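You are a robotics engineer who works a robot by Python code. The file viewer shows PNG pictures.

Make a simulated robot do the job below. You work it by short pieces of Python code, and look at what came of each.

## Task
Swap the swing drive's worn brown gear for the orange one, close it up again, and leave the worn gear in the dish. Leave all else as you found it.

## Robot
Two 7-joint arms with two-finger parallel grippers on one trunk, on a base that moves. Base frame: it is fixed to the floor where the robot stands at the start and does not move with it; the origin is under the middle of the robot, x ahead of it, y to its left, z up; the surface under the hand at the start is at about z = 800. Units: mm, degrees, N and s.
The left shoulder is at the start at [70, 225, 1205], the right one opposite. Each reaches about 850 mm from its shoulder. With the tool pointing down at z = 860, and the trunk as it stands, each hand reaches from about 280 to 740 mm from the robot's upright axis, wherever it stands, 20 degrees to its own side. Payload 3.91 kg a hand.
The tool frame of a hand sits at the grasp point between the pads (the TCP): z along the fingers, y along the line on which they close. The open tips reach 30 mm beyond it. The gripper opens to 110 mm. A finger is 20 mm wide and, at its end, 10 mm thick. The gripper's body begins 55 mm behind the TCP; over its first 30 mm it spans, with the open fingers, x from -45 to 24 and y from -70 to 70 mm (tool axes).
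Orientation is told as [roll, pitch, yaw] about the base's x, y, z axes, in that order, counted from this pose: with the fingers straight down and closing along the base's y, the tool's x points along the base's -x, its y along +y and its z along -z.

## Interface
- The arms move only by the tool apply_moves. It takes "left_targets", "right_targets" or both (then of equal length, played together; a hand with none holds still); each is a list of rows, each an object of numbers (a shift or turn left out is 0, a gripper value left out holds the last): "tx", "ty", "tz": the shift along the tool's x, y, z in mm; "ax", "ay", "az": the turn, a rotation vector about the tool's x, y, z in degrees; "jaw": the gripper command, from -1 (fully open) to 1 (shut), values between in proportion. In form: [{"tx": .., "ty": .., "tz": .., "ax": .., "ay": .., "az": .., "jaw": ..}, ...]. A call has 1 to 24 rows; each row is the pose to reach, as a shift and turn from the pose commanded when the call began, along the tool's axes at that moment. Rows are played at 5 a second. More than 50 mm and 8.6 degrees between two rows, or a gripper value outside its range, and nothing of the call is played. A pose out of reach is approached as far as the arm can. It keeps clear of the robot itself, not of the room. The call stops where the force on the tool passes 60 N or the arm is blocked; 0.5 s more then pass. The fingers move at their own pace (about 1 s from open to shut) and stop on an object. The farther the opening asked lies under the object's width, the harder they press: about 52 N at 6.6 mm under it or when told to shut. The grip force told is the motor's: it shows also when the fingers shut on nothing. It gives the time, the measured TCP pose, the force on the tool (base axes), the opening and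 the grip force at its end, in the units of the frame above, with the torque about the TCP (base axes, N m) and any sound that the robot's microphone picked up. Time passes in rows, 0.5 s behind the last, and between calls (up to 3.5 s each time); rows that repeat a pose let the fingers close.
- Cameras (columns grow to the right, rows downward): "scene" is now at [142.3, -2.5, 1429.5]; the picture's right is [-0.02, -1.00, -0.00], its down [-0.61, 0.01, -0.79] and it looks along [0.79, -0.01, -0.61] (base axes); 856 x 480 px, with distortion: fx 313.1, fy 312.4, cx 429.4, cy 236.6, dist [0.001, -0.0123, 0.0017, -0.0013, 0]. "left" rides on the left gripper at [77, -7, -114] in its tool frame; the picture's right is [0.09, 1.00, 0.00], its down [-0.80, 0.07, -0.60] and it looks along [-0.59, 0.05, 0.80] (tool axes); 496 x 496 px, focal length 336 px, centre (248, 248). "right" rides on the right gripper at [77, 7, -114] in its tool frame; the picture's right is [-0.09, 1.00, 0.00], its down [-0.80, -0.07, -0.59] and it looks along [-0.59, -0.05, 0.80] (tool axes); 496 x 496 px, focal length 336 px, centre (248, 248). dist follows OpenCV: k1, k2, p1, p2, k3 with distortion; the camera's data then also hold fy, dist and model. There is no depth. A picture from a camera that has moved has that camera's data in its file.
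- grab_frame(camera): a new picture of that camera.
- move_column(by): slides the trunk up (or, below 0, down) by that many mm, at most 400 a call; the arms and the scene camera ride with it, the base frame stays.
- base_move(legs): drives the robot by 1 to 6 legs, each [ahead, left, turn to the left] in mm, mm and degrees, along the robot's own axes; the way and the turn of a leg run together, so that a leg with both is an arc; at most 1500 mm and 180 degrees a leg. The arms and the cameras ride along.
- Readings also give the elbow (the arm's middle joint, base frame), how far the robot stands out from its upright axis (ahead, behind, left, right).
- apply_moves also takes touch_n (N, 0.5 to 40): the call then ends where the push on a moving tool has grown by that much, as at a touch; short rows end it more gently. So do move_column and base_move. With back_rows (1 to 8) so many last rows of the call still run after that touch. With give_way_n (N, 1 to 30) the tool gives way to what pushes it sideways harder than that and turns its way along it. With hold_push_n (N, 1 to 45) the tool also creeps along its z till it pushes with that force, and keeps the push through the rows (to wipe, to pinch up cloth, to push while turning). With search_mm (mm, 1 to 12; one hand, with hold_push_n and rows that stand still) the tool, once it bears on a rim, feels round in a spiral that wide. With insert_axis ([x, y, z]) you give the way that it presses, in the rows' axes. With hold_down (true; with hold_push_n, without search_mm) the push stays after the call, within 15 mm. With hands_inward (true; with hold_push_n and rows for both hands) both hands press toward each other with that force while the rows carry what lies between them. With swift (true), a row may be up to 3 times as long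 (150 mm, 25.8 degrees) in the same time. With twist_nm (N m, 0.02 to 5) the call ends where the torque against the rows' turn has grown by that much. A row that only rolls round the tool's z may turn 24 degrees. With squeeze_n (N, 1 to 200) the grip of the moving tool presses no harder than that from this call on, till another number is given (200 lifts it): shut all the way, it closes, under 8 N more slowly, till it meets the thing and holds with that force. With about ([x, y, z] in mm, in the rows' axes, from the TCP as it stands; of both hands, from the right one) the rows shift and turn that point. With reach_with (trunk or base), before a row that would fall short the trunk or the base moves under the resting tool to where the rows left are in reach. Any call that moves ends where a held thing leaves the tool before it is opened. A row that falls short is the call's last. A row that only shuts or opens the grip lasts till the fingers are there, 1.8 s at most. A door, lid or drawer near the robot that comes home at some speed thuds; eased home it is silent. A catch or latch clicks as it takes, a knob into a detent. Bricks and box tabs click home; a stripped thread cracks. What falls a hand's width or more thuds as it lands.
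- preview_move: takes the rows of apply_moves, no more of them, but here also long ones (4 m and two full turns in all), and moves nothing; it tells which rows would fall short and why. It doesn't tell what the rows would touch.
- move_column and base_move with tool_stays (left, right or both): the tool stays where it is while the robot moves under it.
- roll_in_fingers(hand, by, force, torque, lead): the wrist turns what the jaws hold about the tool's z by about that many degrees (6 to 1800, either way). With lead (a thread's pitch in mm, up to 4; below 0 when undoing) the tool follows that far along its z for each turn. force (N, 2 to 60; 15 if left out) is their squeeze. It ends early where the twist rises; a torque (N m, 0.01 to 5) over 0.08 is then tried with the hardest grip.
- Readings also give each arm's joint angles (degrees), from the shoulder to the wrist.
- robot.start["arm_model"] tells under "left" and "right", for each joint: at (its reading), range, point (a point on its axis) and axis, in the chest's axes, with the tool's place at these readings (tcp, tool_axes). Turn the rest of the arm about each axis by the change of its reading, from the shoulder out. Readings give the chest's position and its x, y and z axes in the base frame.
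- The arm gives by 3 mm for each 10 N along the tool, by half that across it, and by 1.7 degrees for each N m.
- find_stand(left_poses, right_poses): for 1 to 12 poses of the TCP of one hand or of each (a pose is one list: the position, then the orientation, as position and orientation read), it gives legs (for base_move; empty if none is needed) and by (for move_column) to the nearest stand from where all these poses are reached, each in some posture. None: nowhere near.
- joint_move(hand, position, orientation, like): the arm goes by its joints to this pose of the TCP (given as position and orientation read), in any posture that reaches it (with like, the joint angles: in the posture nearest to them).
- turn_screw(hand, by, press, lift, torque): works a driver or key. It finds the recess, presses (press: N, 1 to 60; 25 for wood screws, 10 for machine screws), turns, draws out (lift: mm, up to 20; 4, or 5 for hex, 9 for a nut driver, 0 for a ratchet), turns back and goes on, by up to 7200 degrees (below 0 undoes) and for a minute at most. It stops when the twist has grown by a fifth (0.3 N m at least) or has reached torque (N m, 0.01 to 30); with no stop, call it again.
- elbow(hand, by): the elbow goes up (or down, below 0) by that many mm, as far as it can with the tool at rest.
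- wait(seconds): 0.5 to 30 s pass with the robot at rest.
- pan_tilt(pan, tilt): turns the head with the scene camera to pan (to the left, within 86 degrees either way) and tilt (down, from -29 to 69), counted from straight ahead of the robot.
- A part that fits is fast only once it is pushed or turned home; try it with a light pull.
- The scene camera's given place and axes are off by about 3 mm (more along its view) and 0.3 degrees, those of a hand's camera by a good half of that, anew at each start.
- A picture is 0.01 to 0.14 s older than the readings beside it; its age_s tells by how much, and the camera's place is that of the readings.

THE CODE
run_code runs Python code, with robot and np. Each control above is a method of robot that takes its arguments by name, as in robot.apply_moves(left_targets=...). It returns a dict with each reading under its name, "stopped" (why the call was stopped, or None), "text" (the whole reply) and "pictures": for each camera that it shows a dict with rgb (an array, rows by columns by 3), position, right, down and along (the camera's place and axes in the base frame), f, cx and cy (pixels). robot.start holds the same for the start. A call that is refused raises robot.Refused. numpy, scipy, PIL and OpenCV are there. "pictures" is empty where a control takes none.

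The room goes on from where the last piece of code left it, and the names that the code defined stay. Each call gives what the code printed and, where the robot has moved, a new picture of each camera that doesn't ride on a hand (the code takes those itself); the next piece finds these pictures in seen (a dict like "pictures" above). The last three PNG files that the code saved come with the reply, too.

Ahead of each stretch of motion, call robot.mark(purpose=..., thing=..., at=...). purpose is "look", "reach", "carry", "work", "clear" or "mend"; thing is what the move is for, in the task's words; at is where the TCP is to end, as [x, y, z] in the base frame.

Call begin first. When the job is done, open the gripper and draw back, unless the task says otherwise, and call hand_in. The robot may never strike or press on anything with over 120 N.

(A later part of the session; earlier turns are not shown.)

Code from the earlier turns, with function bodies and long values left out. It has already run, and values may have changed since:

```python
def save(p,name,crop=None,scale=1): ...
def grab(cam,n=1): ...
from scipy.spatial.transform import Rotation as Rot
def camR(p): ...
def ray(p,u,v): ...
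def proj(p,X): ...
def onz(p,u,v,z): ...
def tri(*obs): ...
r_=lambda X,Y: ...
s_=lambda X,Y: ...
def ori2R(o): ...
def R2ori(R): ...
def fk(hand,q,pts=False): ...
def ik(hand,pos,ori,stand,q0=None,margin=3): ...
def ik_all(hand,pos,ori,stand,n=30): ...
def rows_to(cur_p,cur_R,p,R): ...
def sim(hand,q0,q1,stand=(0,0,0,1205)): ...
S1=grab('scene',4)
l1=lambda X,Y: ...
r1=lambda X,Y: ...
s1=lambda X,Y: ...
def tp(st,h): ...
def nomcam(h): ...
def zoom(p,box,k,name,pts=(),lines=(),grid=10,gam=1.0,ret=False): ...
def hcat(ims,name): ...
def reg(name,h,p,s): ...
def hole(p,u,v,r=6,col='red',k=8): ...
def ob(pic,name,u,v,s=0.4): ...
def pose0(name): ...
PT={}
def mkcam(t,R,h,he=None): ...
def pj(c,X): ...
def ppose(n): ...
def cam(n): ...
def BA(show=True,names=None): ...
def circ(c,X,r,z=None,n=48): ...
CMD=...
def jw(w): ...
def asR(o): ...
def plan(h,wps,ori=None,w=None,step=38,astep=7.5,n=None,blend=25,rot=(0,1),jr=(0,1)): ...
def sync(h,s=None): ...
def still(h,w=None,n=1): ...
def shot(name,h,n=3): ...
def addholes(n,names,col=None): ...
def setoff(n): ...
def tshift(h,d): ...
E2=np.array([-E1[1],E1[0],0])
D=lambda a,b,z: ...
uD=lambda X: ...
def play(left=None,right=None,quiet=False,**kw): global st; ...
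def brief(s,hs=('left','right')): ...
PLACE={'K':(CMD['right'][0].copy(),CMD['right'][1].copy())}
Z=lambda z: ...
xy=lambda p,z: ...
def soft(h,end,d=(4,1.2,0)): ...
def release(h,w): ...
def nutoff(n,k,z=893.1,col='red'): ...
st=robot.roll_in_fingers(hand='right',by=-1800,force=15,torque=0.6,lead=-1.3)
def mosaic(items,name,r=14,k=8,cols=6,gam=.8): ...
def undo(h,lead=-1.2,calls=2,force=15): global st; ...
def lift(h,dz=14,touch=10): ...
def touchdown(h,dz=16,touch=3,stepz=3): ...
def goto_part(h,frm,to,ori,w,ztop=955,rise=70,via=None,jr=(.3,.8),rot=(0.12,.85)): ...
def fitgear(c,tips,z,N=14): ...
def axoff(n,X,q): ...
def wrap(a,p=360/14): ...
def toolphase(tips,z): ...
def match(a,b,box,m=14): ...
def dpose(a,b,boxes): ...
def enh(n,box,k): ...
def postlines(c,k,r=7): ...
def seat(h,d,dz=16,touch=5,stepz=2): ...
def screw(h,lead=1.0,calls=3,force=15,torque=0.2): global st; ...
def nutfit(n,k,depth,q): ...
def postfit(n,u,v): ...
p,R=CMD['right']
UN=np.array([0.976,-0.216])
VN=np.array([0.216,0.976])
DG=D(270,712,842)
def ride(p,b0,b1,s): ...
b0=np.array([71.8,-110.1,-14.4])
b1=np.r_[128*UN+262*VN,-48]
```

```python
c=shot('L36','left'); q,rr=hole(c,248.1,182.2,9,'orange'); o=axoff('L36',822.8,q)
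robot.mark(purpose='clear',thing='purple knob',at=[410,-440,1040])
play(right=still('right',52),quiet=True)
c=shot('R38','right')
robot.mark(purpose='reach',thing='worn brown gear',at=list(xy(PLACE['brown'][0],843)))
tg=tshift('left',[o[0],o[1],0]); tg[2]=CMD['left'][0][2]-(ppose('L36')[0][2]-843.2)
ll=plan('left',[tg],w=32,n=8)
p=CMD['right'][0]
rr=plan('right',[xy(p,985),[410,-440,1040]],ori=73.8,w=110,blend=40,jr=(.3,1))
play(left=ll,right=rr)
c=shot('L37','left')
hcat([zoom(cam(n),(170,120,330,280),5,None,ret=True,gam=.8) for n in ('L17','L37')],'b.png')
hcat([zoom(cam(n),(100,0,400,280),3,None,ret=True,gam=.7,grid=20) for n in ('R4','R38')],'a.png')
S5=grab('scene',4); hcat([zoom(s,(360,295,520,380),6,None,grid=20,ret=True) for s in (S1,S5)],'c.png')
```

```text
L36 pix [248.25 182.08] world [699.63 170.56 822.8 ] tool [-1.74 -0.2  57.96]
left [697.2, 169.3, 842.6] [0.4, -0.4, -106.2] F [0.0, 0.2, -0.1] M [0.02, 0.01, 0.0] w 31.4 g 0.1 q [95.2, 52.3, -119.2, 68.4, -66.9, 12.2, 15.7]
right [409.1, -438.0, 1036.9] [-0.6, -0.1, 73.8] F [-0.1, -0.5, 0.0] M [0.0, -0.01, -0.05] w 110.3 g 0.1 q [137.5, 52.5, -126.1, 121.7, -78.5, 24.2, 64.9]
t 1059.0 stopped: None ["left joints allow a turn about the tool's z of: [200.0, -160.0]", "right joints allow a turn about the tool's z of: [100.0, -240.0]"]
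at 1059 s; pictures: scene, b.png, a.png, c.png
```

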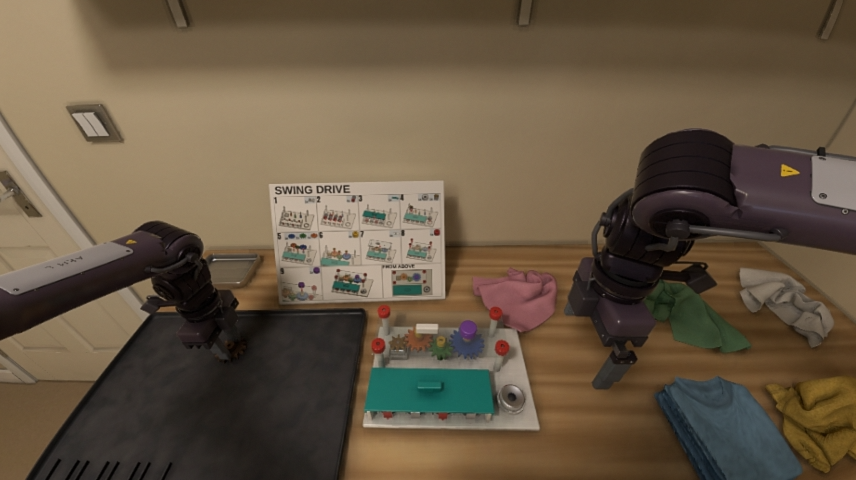

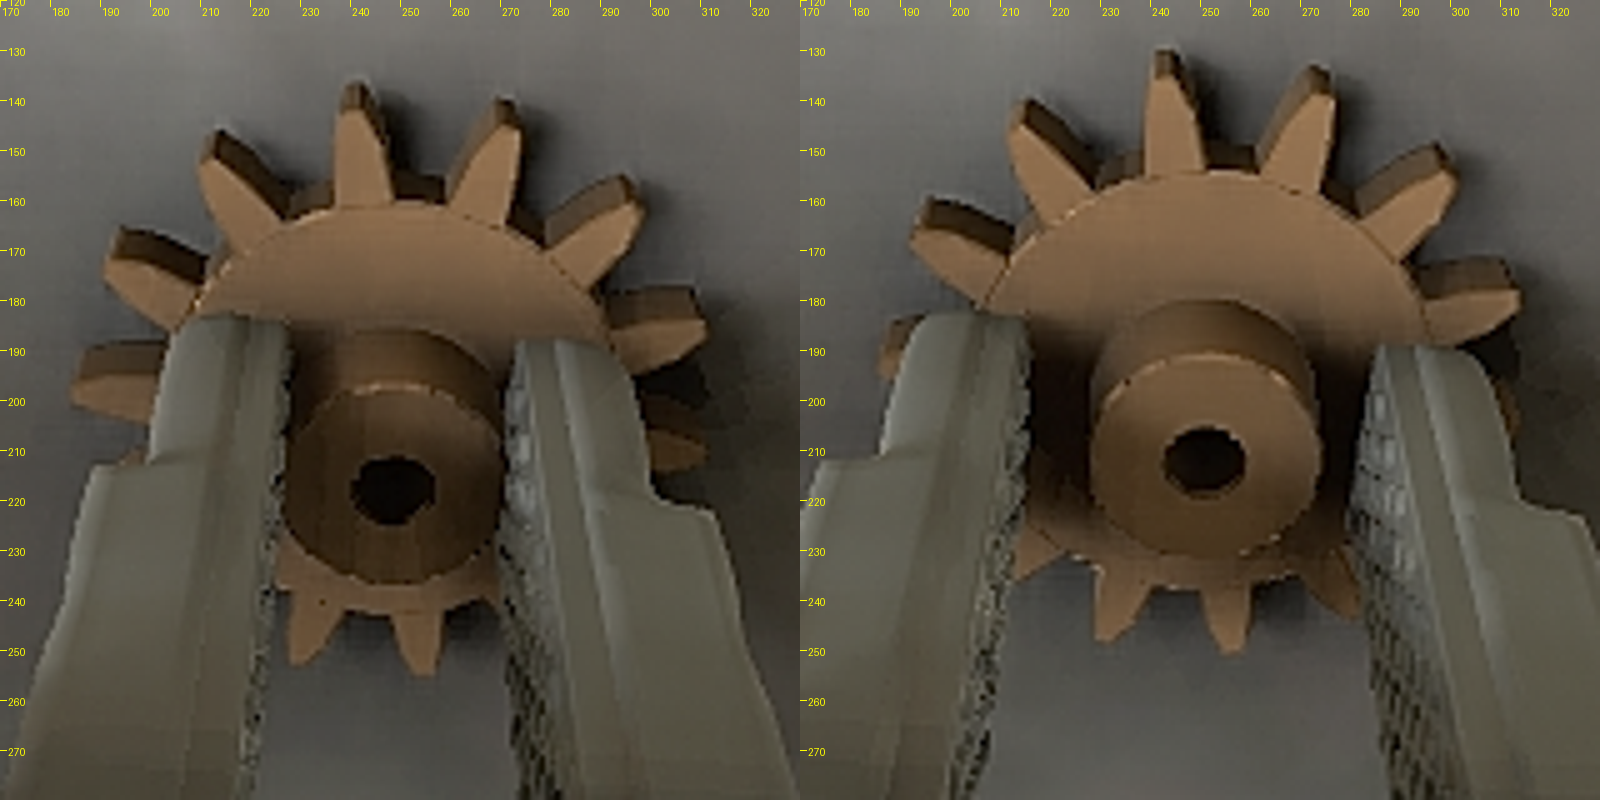

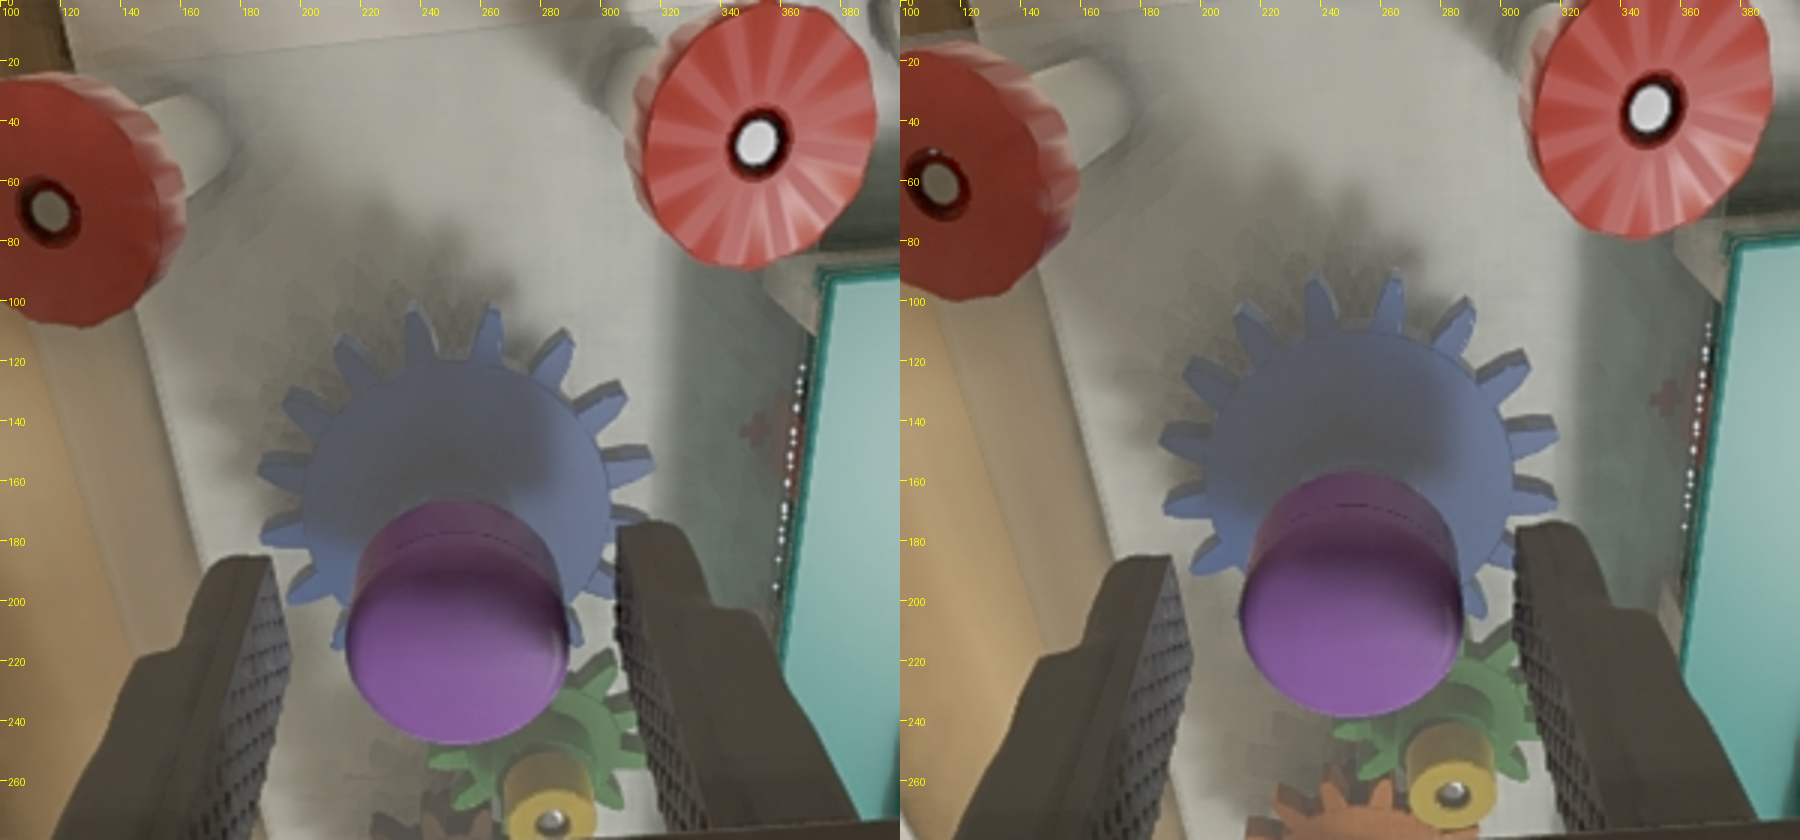

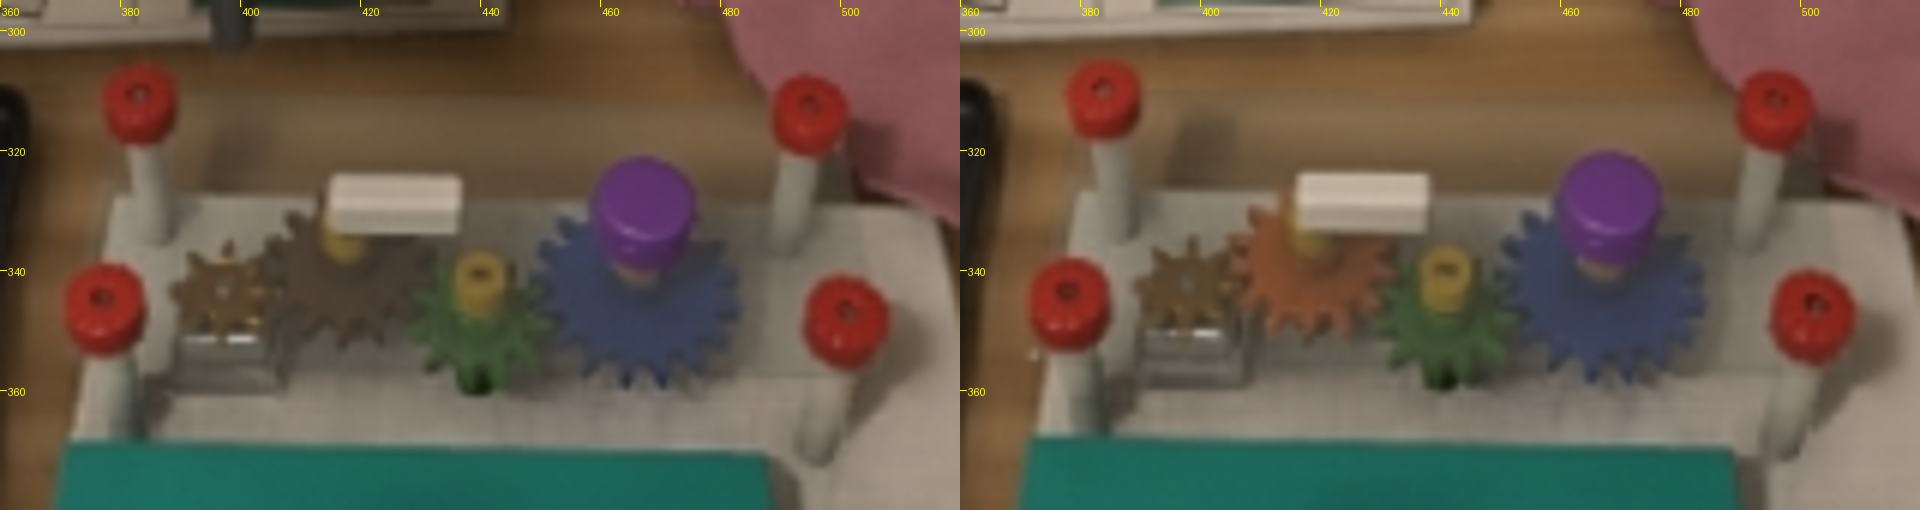

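```python
play(left=[(tshift('left',[0.8,0.7,0]),CMD['left'][1],1.0)],squeeze_n=35)
robot.mark(purpose='carry',thing='worn brown gear',at=list(DG))
p=CMD['left'][0]
play(left=plan('left',[xy(p,900),[640,300,910]],ori=-92,blend=40,rot=(.2,1)))
if abs(st['left_width']-20.5)<1.5:
    st=robot.base_move(legs=[[-89,346,-33.6]]); print(st['text'])
    sync('left'); sync('right')
    c=shot('L38','left'); S6=grab('scene',3)
    zoom(c,(0,0,496,300),3,'a.png',grid=50,pts=[pj(c,xy(DG,801))])
```

```text
left [699.6, 170.5, 842.7] [0.3, -0.3, -106.4] F [-0.3, -0.5, -0.2] M [0.01, 0.03, -0.01] w 20.3 g 30.3 q [95.1, 51.8, -119.3, 67.7, -67.1, 12.4, 15.5]
t 1060.2 stopped: None ["left joints allow a turn about the tool's z of: [200.0, -160.0]"]
left [641.4, 300.3, 909.4] [0.2, -0.2, -92.1] F [-0.2, -0.1, -0.1] M [-0.02, 0.0, -0.02] w 20.3 g 30.2 q [106.2, 73.9, -116.8, 75.7, -79.8, 7.1, 13.4]
t 1062.1 stopped: None ["left joints allow a turn about the tool's z of: [190.0, -160.0]"]
time_s: 1064.7
left_position: [874.1, 250.1, 909.5]
left_orientation: [0.1, 0.0, -125.9]
left_ft_force: [-0.1, -0.6, 0.4]
left_moment: [0.0, -0.01, -0.01]
left_width: 20.3
left_grasp_force: 29.9
left_joint angles: [106.3, 74.0, -116.8, 75.9, -79.9, 7.0, 13.5]
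left_elbow: [662.9, 444.7, 1222.9]
right_position: [268.7, -234.6, 1037.0]
right_orientation: [-0.6, -0.2, 40.2]
right_ft_force: [0.0, 0.3, 0.3]
right_moment: [0.03, 0.0, 0.0]
right_width: 110.3
right_grasp_force: 0.1
right_joint angles: [137.5, 52.6, -126.2, 121.6, -78.5, 24.2, 64.6]
right_elbow: [-22.4, -231.0, 1337.5]
trunk travel left (down, up): [-697.0, 243.0]
robot x, y, heading: [172.1, 226.3, -47.6]
stands out: [515.0, 265.0, 637.0, 530.0]
chest position: [173.1, 225.9, 1201.9]
chest axes: [[0.6704, -0.742, -0.0039], [0.742, 0.6704, 0.0], [0.0026, -0.0029, 1.0]]
head pan, tilt: [-1.0, 37.3]
at 1065 s; pictures: scene, a.png
```

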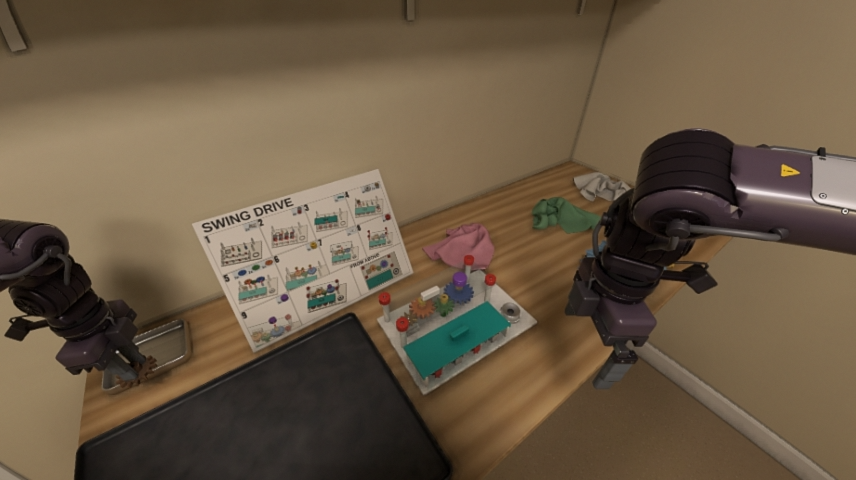

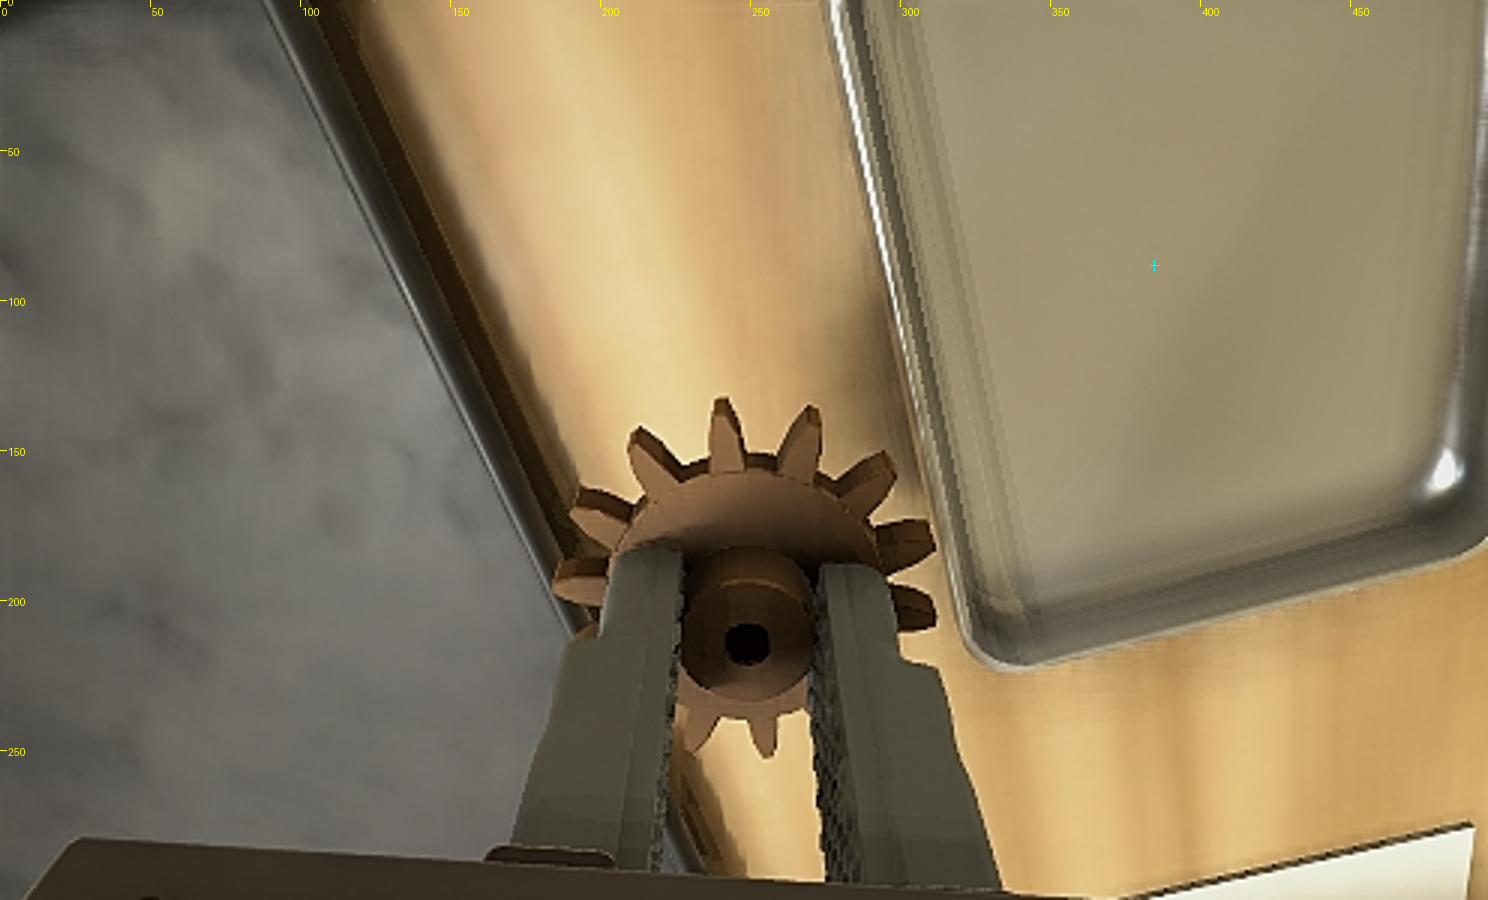

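```python
c=cam('L38')
for q in [(277,0),(321,212),(345,223),(492,183),(494,30)]: print(uD(onz(c,*q,822)))
for q in [(312,20),(345,190),(470,160),(482,40)]: print('floor',uD(onz(c,*q,802)))
DG=D(275,712,842)
rows=plan('left',[xy(DG,900),xy(DG,854)],ori=-118,blend=35,step=28)
pv=robot.preview_move(left_targets=[rows_to(*CMD['left'],p,R) for p,R,j in rows]+[rows_to(*CMD['left'],xy(DG,834),rows[-1][1])]); print(pv['text'])
if 'every row is in reach' in pv['text']:
    play(left=rows); touchdown('left',21)
    c=shot('L39','left'); zoom(c,(0,0,496,300),3,'a.png',grid=50)
```

```text
[214.39 771.4  822.  ]
[219.33 648.9  822.  ]
[234.44 635.73 822.  ]
[329.23 642.23 822.  ]
[317.03 731.65 822.  ]
floor [232.29 757.64 802.  ]
floor [240.32 650.25 802.  ]
floor [324.8  651.25 802.  ]
floor [322.85 724.04 802.  ]
every row is in reach
left [969.7, 237.9, 853.0] [0.3, -0.2, -118.1] F [0.4, 0.1, -0.4] M [0.0, 0.0, 0.03] w 20.3 g 30.1 q [87.0, 47.1, -120.6, 26.2, -71.5, 28.2, 4.2]
t 1067.0 stopped: None ["left joints allow a turn about the tool's z of: [190.0, -170.0]"]
left [967.4, 238.5, 842.1] [0.3, -0.2, -118.1] F [0.0, -0.2, 0.0] M [-0.02, -0.02, 0.01] w 20.3 g 29.9 q [85.3, 46.5, -120.3, 25.4, -70.2, 28.6, 4.7]
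t 1068.7 stopped: stopped in row 6 (left hand): the force on the tool changed by as much as was asked; the commanded pose now lies on the row's line, as far along as the tool got ["left joints allow a turn about the tool's z of: [190.0, -170.0]"]
at 1069 s; pictures: scene, a.png
```

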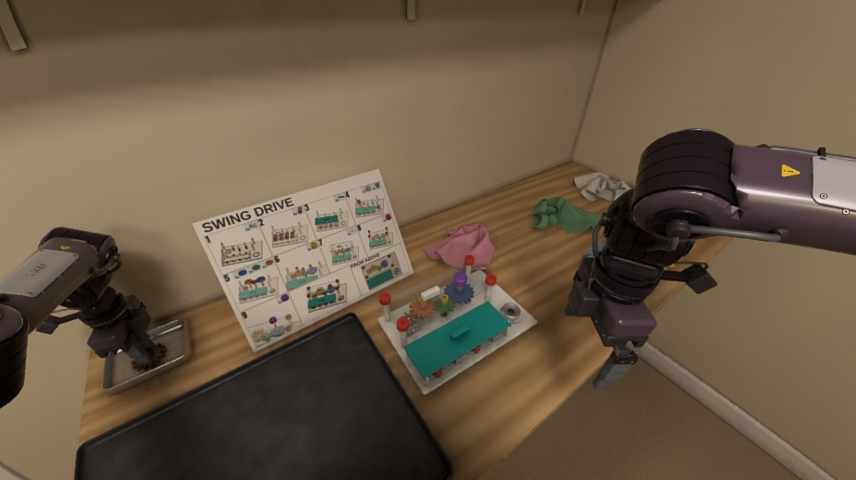

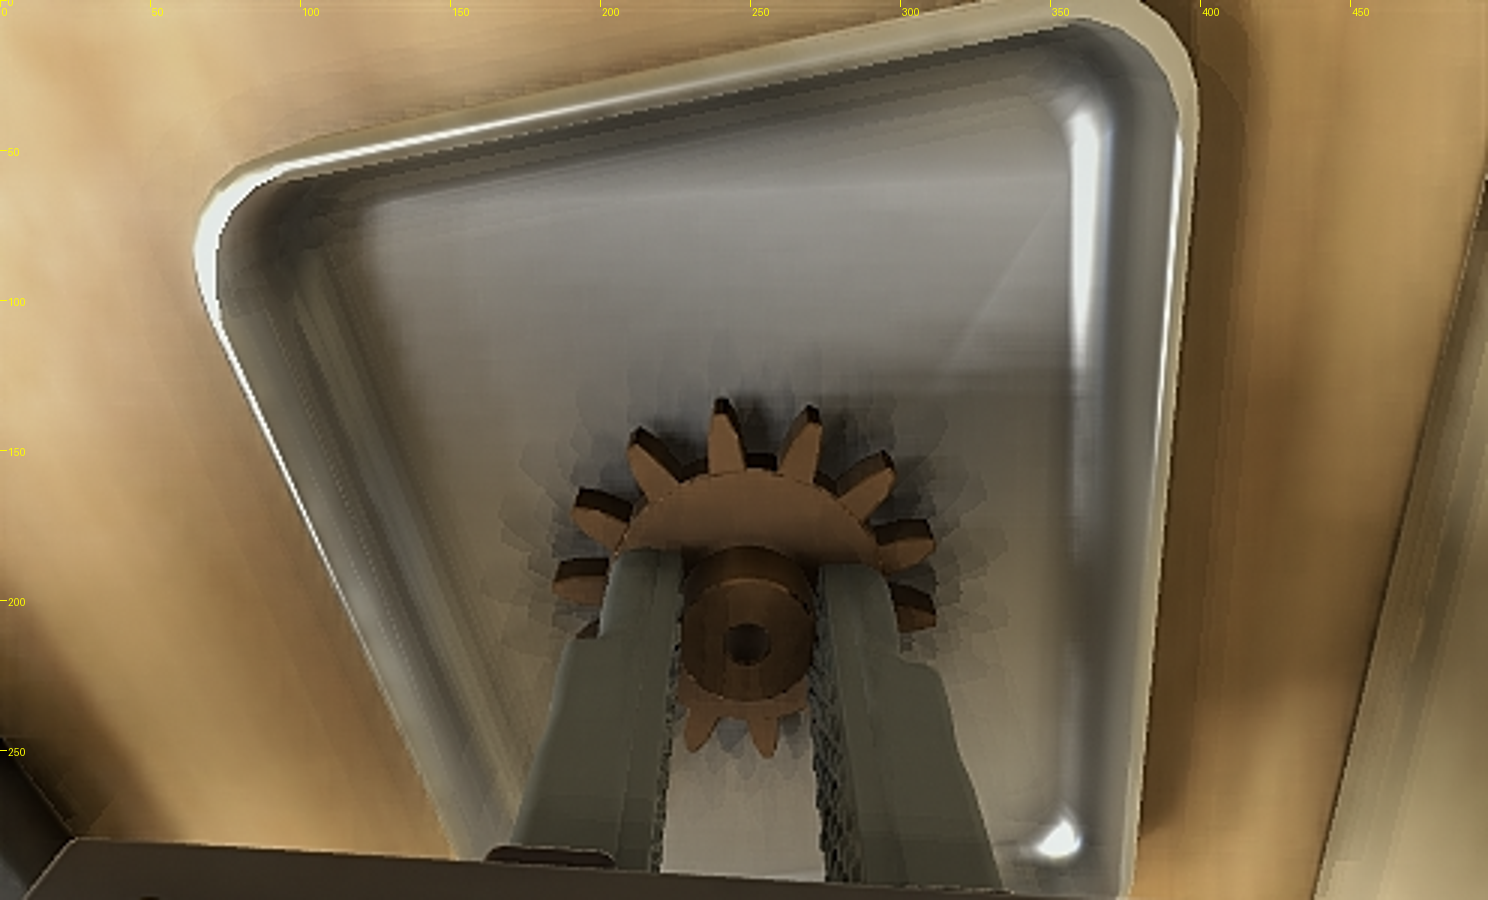

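```python
end=D(110,690,1000)
robot.mark(purpose='clear',thing='worn brown gear',at=list(end))
play(left=still('left',38),quiet=True)
p=CMD['left'][0]
play(left=plan('left',[xy(p,915),end],w=110,blend=35,jr=(.4,1)))
S7=grab('scene',5); c=shot('L40','left')
zoom(S7,(365,240,550,400),8,'a.png',grid=20); zoom(c,(0,0,496,300),3,'b.png',grid=50)
# heights of the finished parts against the start
for k,q in (('knob',None),):
    addholes('R38','AB'); BA(show=False)
    hcat([zoom(cam(n),(200,145,300,255),7,None,ret=True,gam=.6,lines=[circ(cam(n),PT['Ks'],17,895.3),circ(cam(n),PT['Ks'],17,880)]) for n in ('R4','R38')],'c.png')
for k in 'ABCD': print(k,proj(S7,PT[k]))
```

```text
left [845.7, 256.7, 976.2] [-0.1, -0.1, -118.1] F [0.0, 0.0, -0.9] M [-0.01, 0.03, 0.0] w 93.6 g 0.0 q [141.7, 73.8, -146.9, 86.5, -84.1, 13.1, 26.6]
t 1071.9 stopped: None ['left hand out of reach, approached as far as the arm can: row 7 (row 7: joint 3, 5 at its end (1 is at the shoulder); short by 18.0 mm and 0.0 degrees)', "left joints allow a turn about the tool's z of: [190.0, -140.0]"]
R38 A [350.93  36.68] pred [351.1  34.5] r mm 3.4
R38 B [111.6   61.58] pred [112.4  59.9] r mm 3.43
A [[490.24 278.16]]
B [[468.77 258.79]]
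C [[401.97 322.79]]
D [[384.37 297.26]]
at 1072 s; pictures: scene, a.png, b.png, c.png
```

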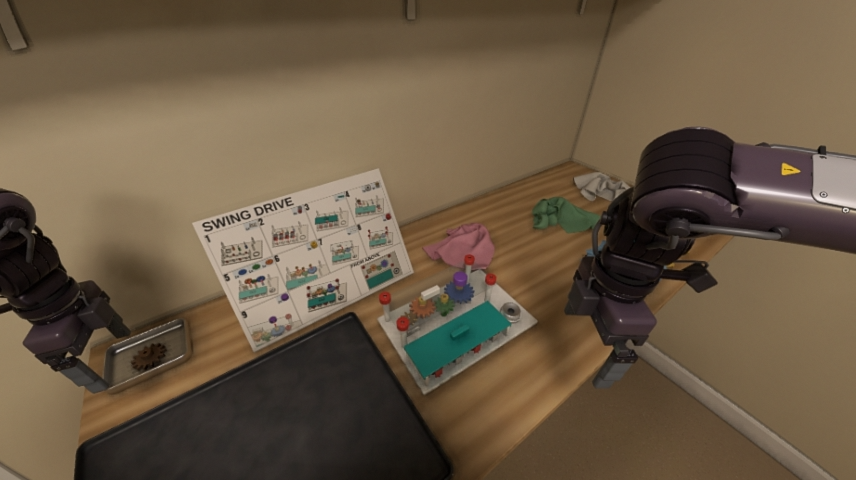

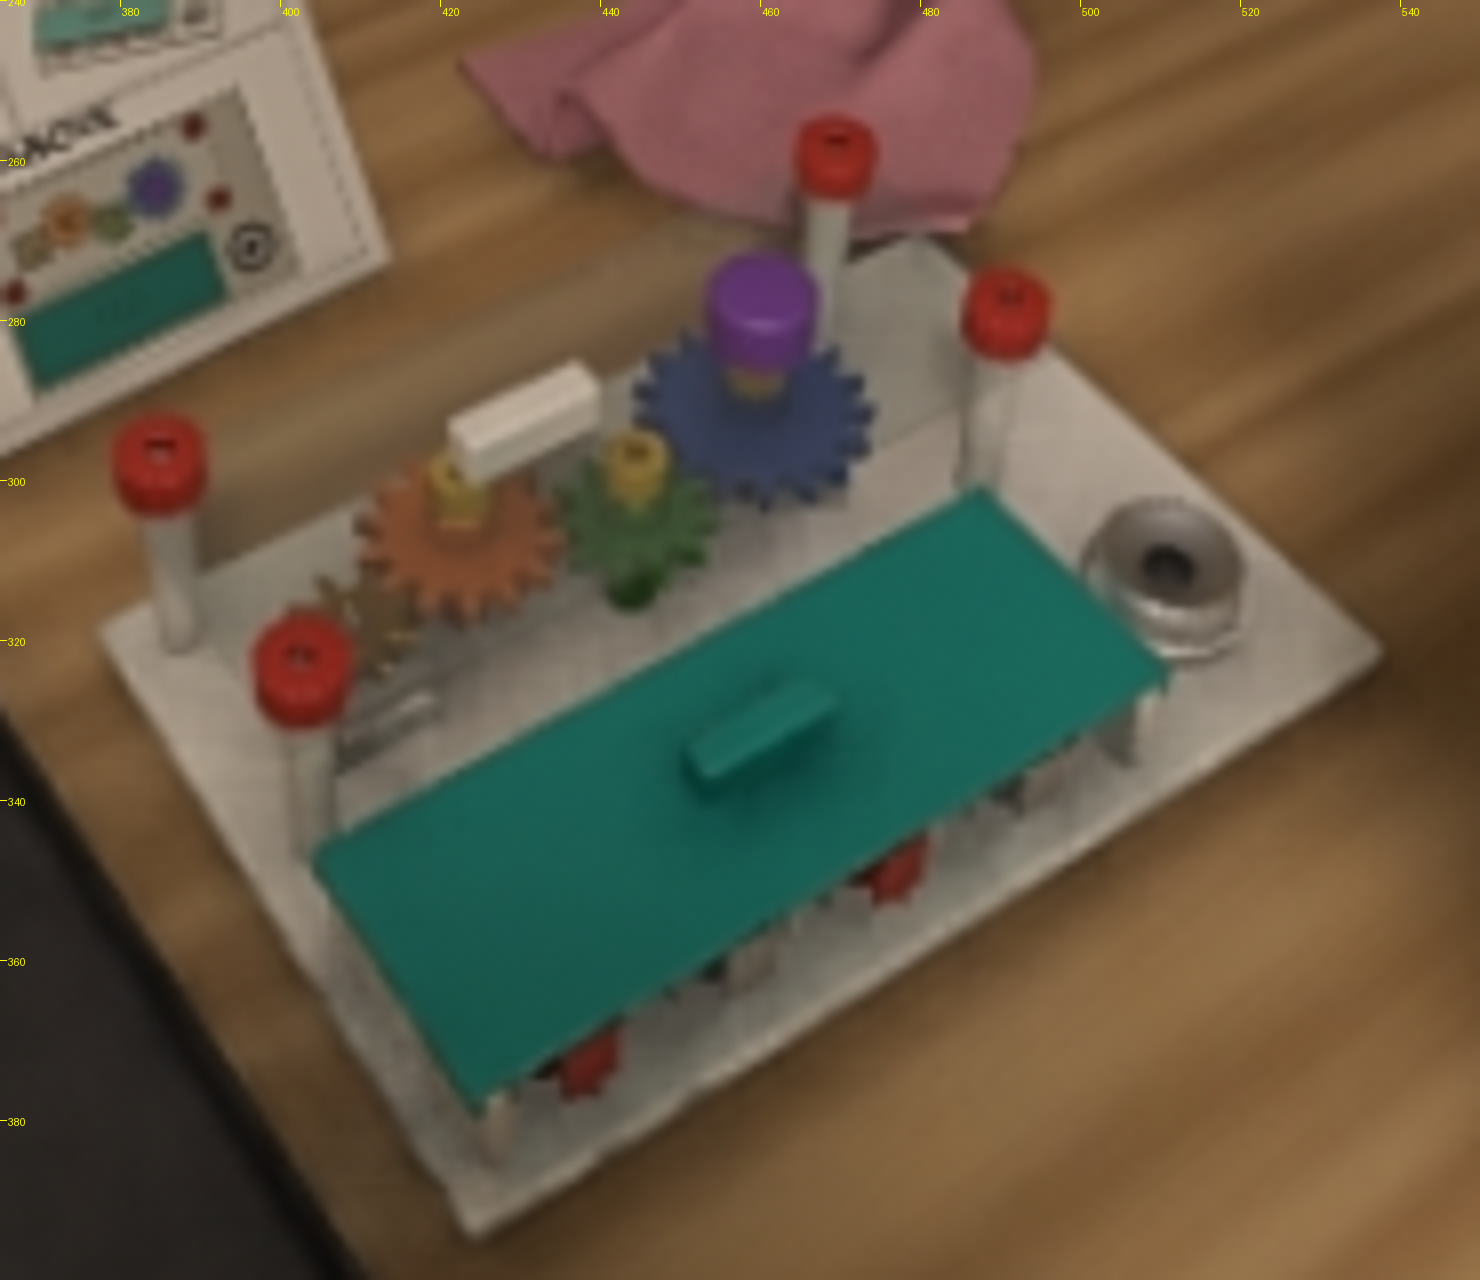

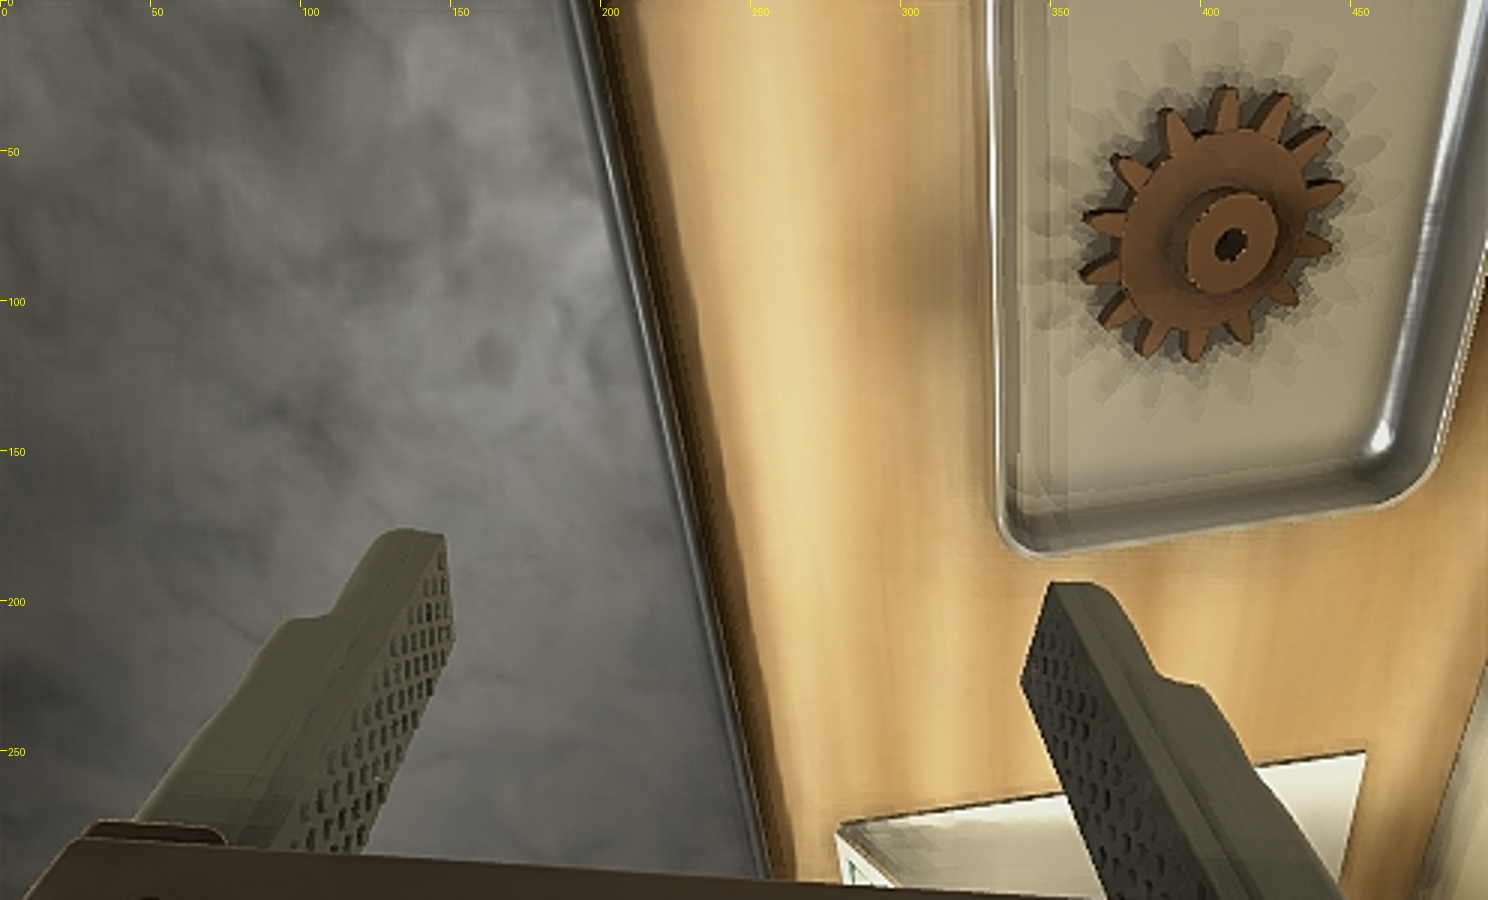

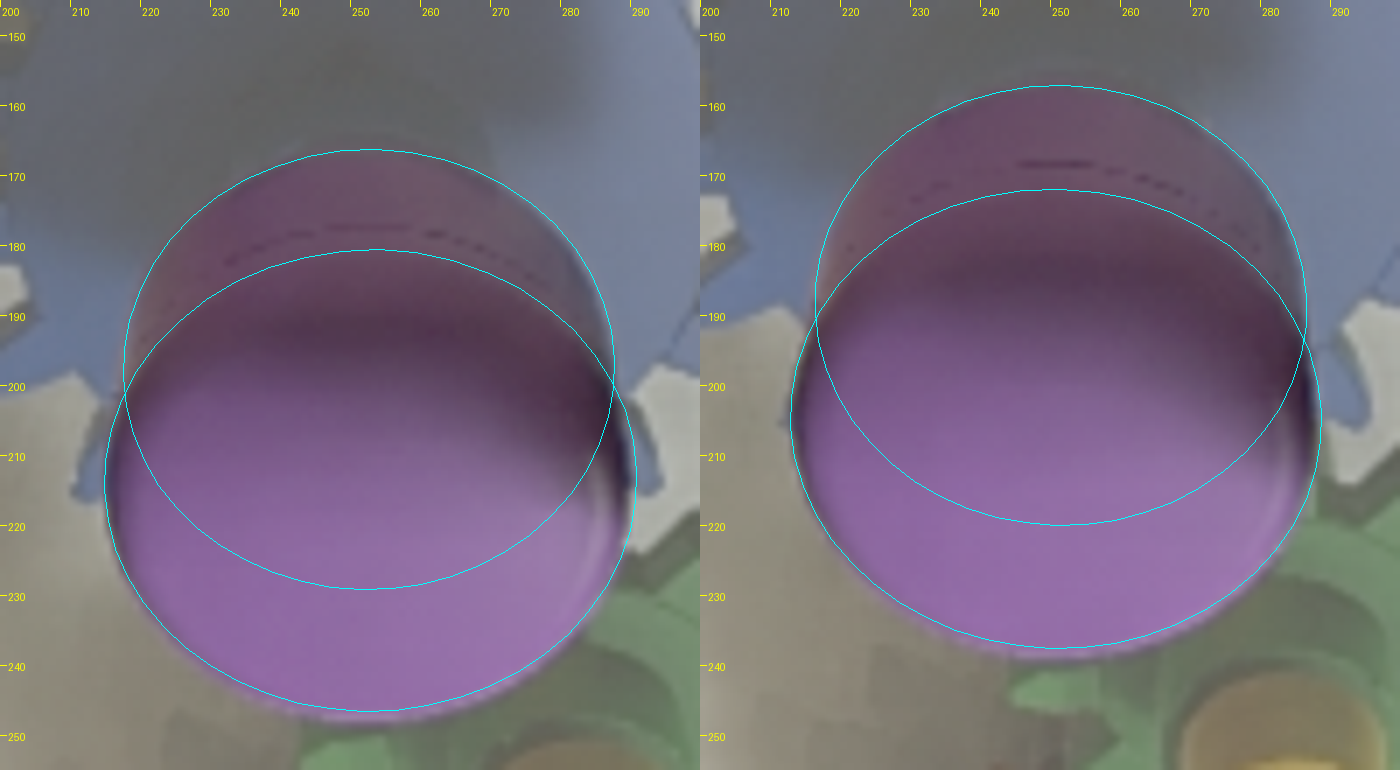

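Request:
hand_in()

```text
Handed in.
```

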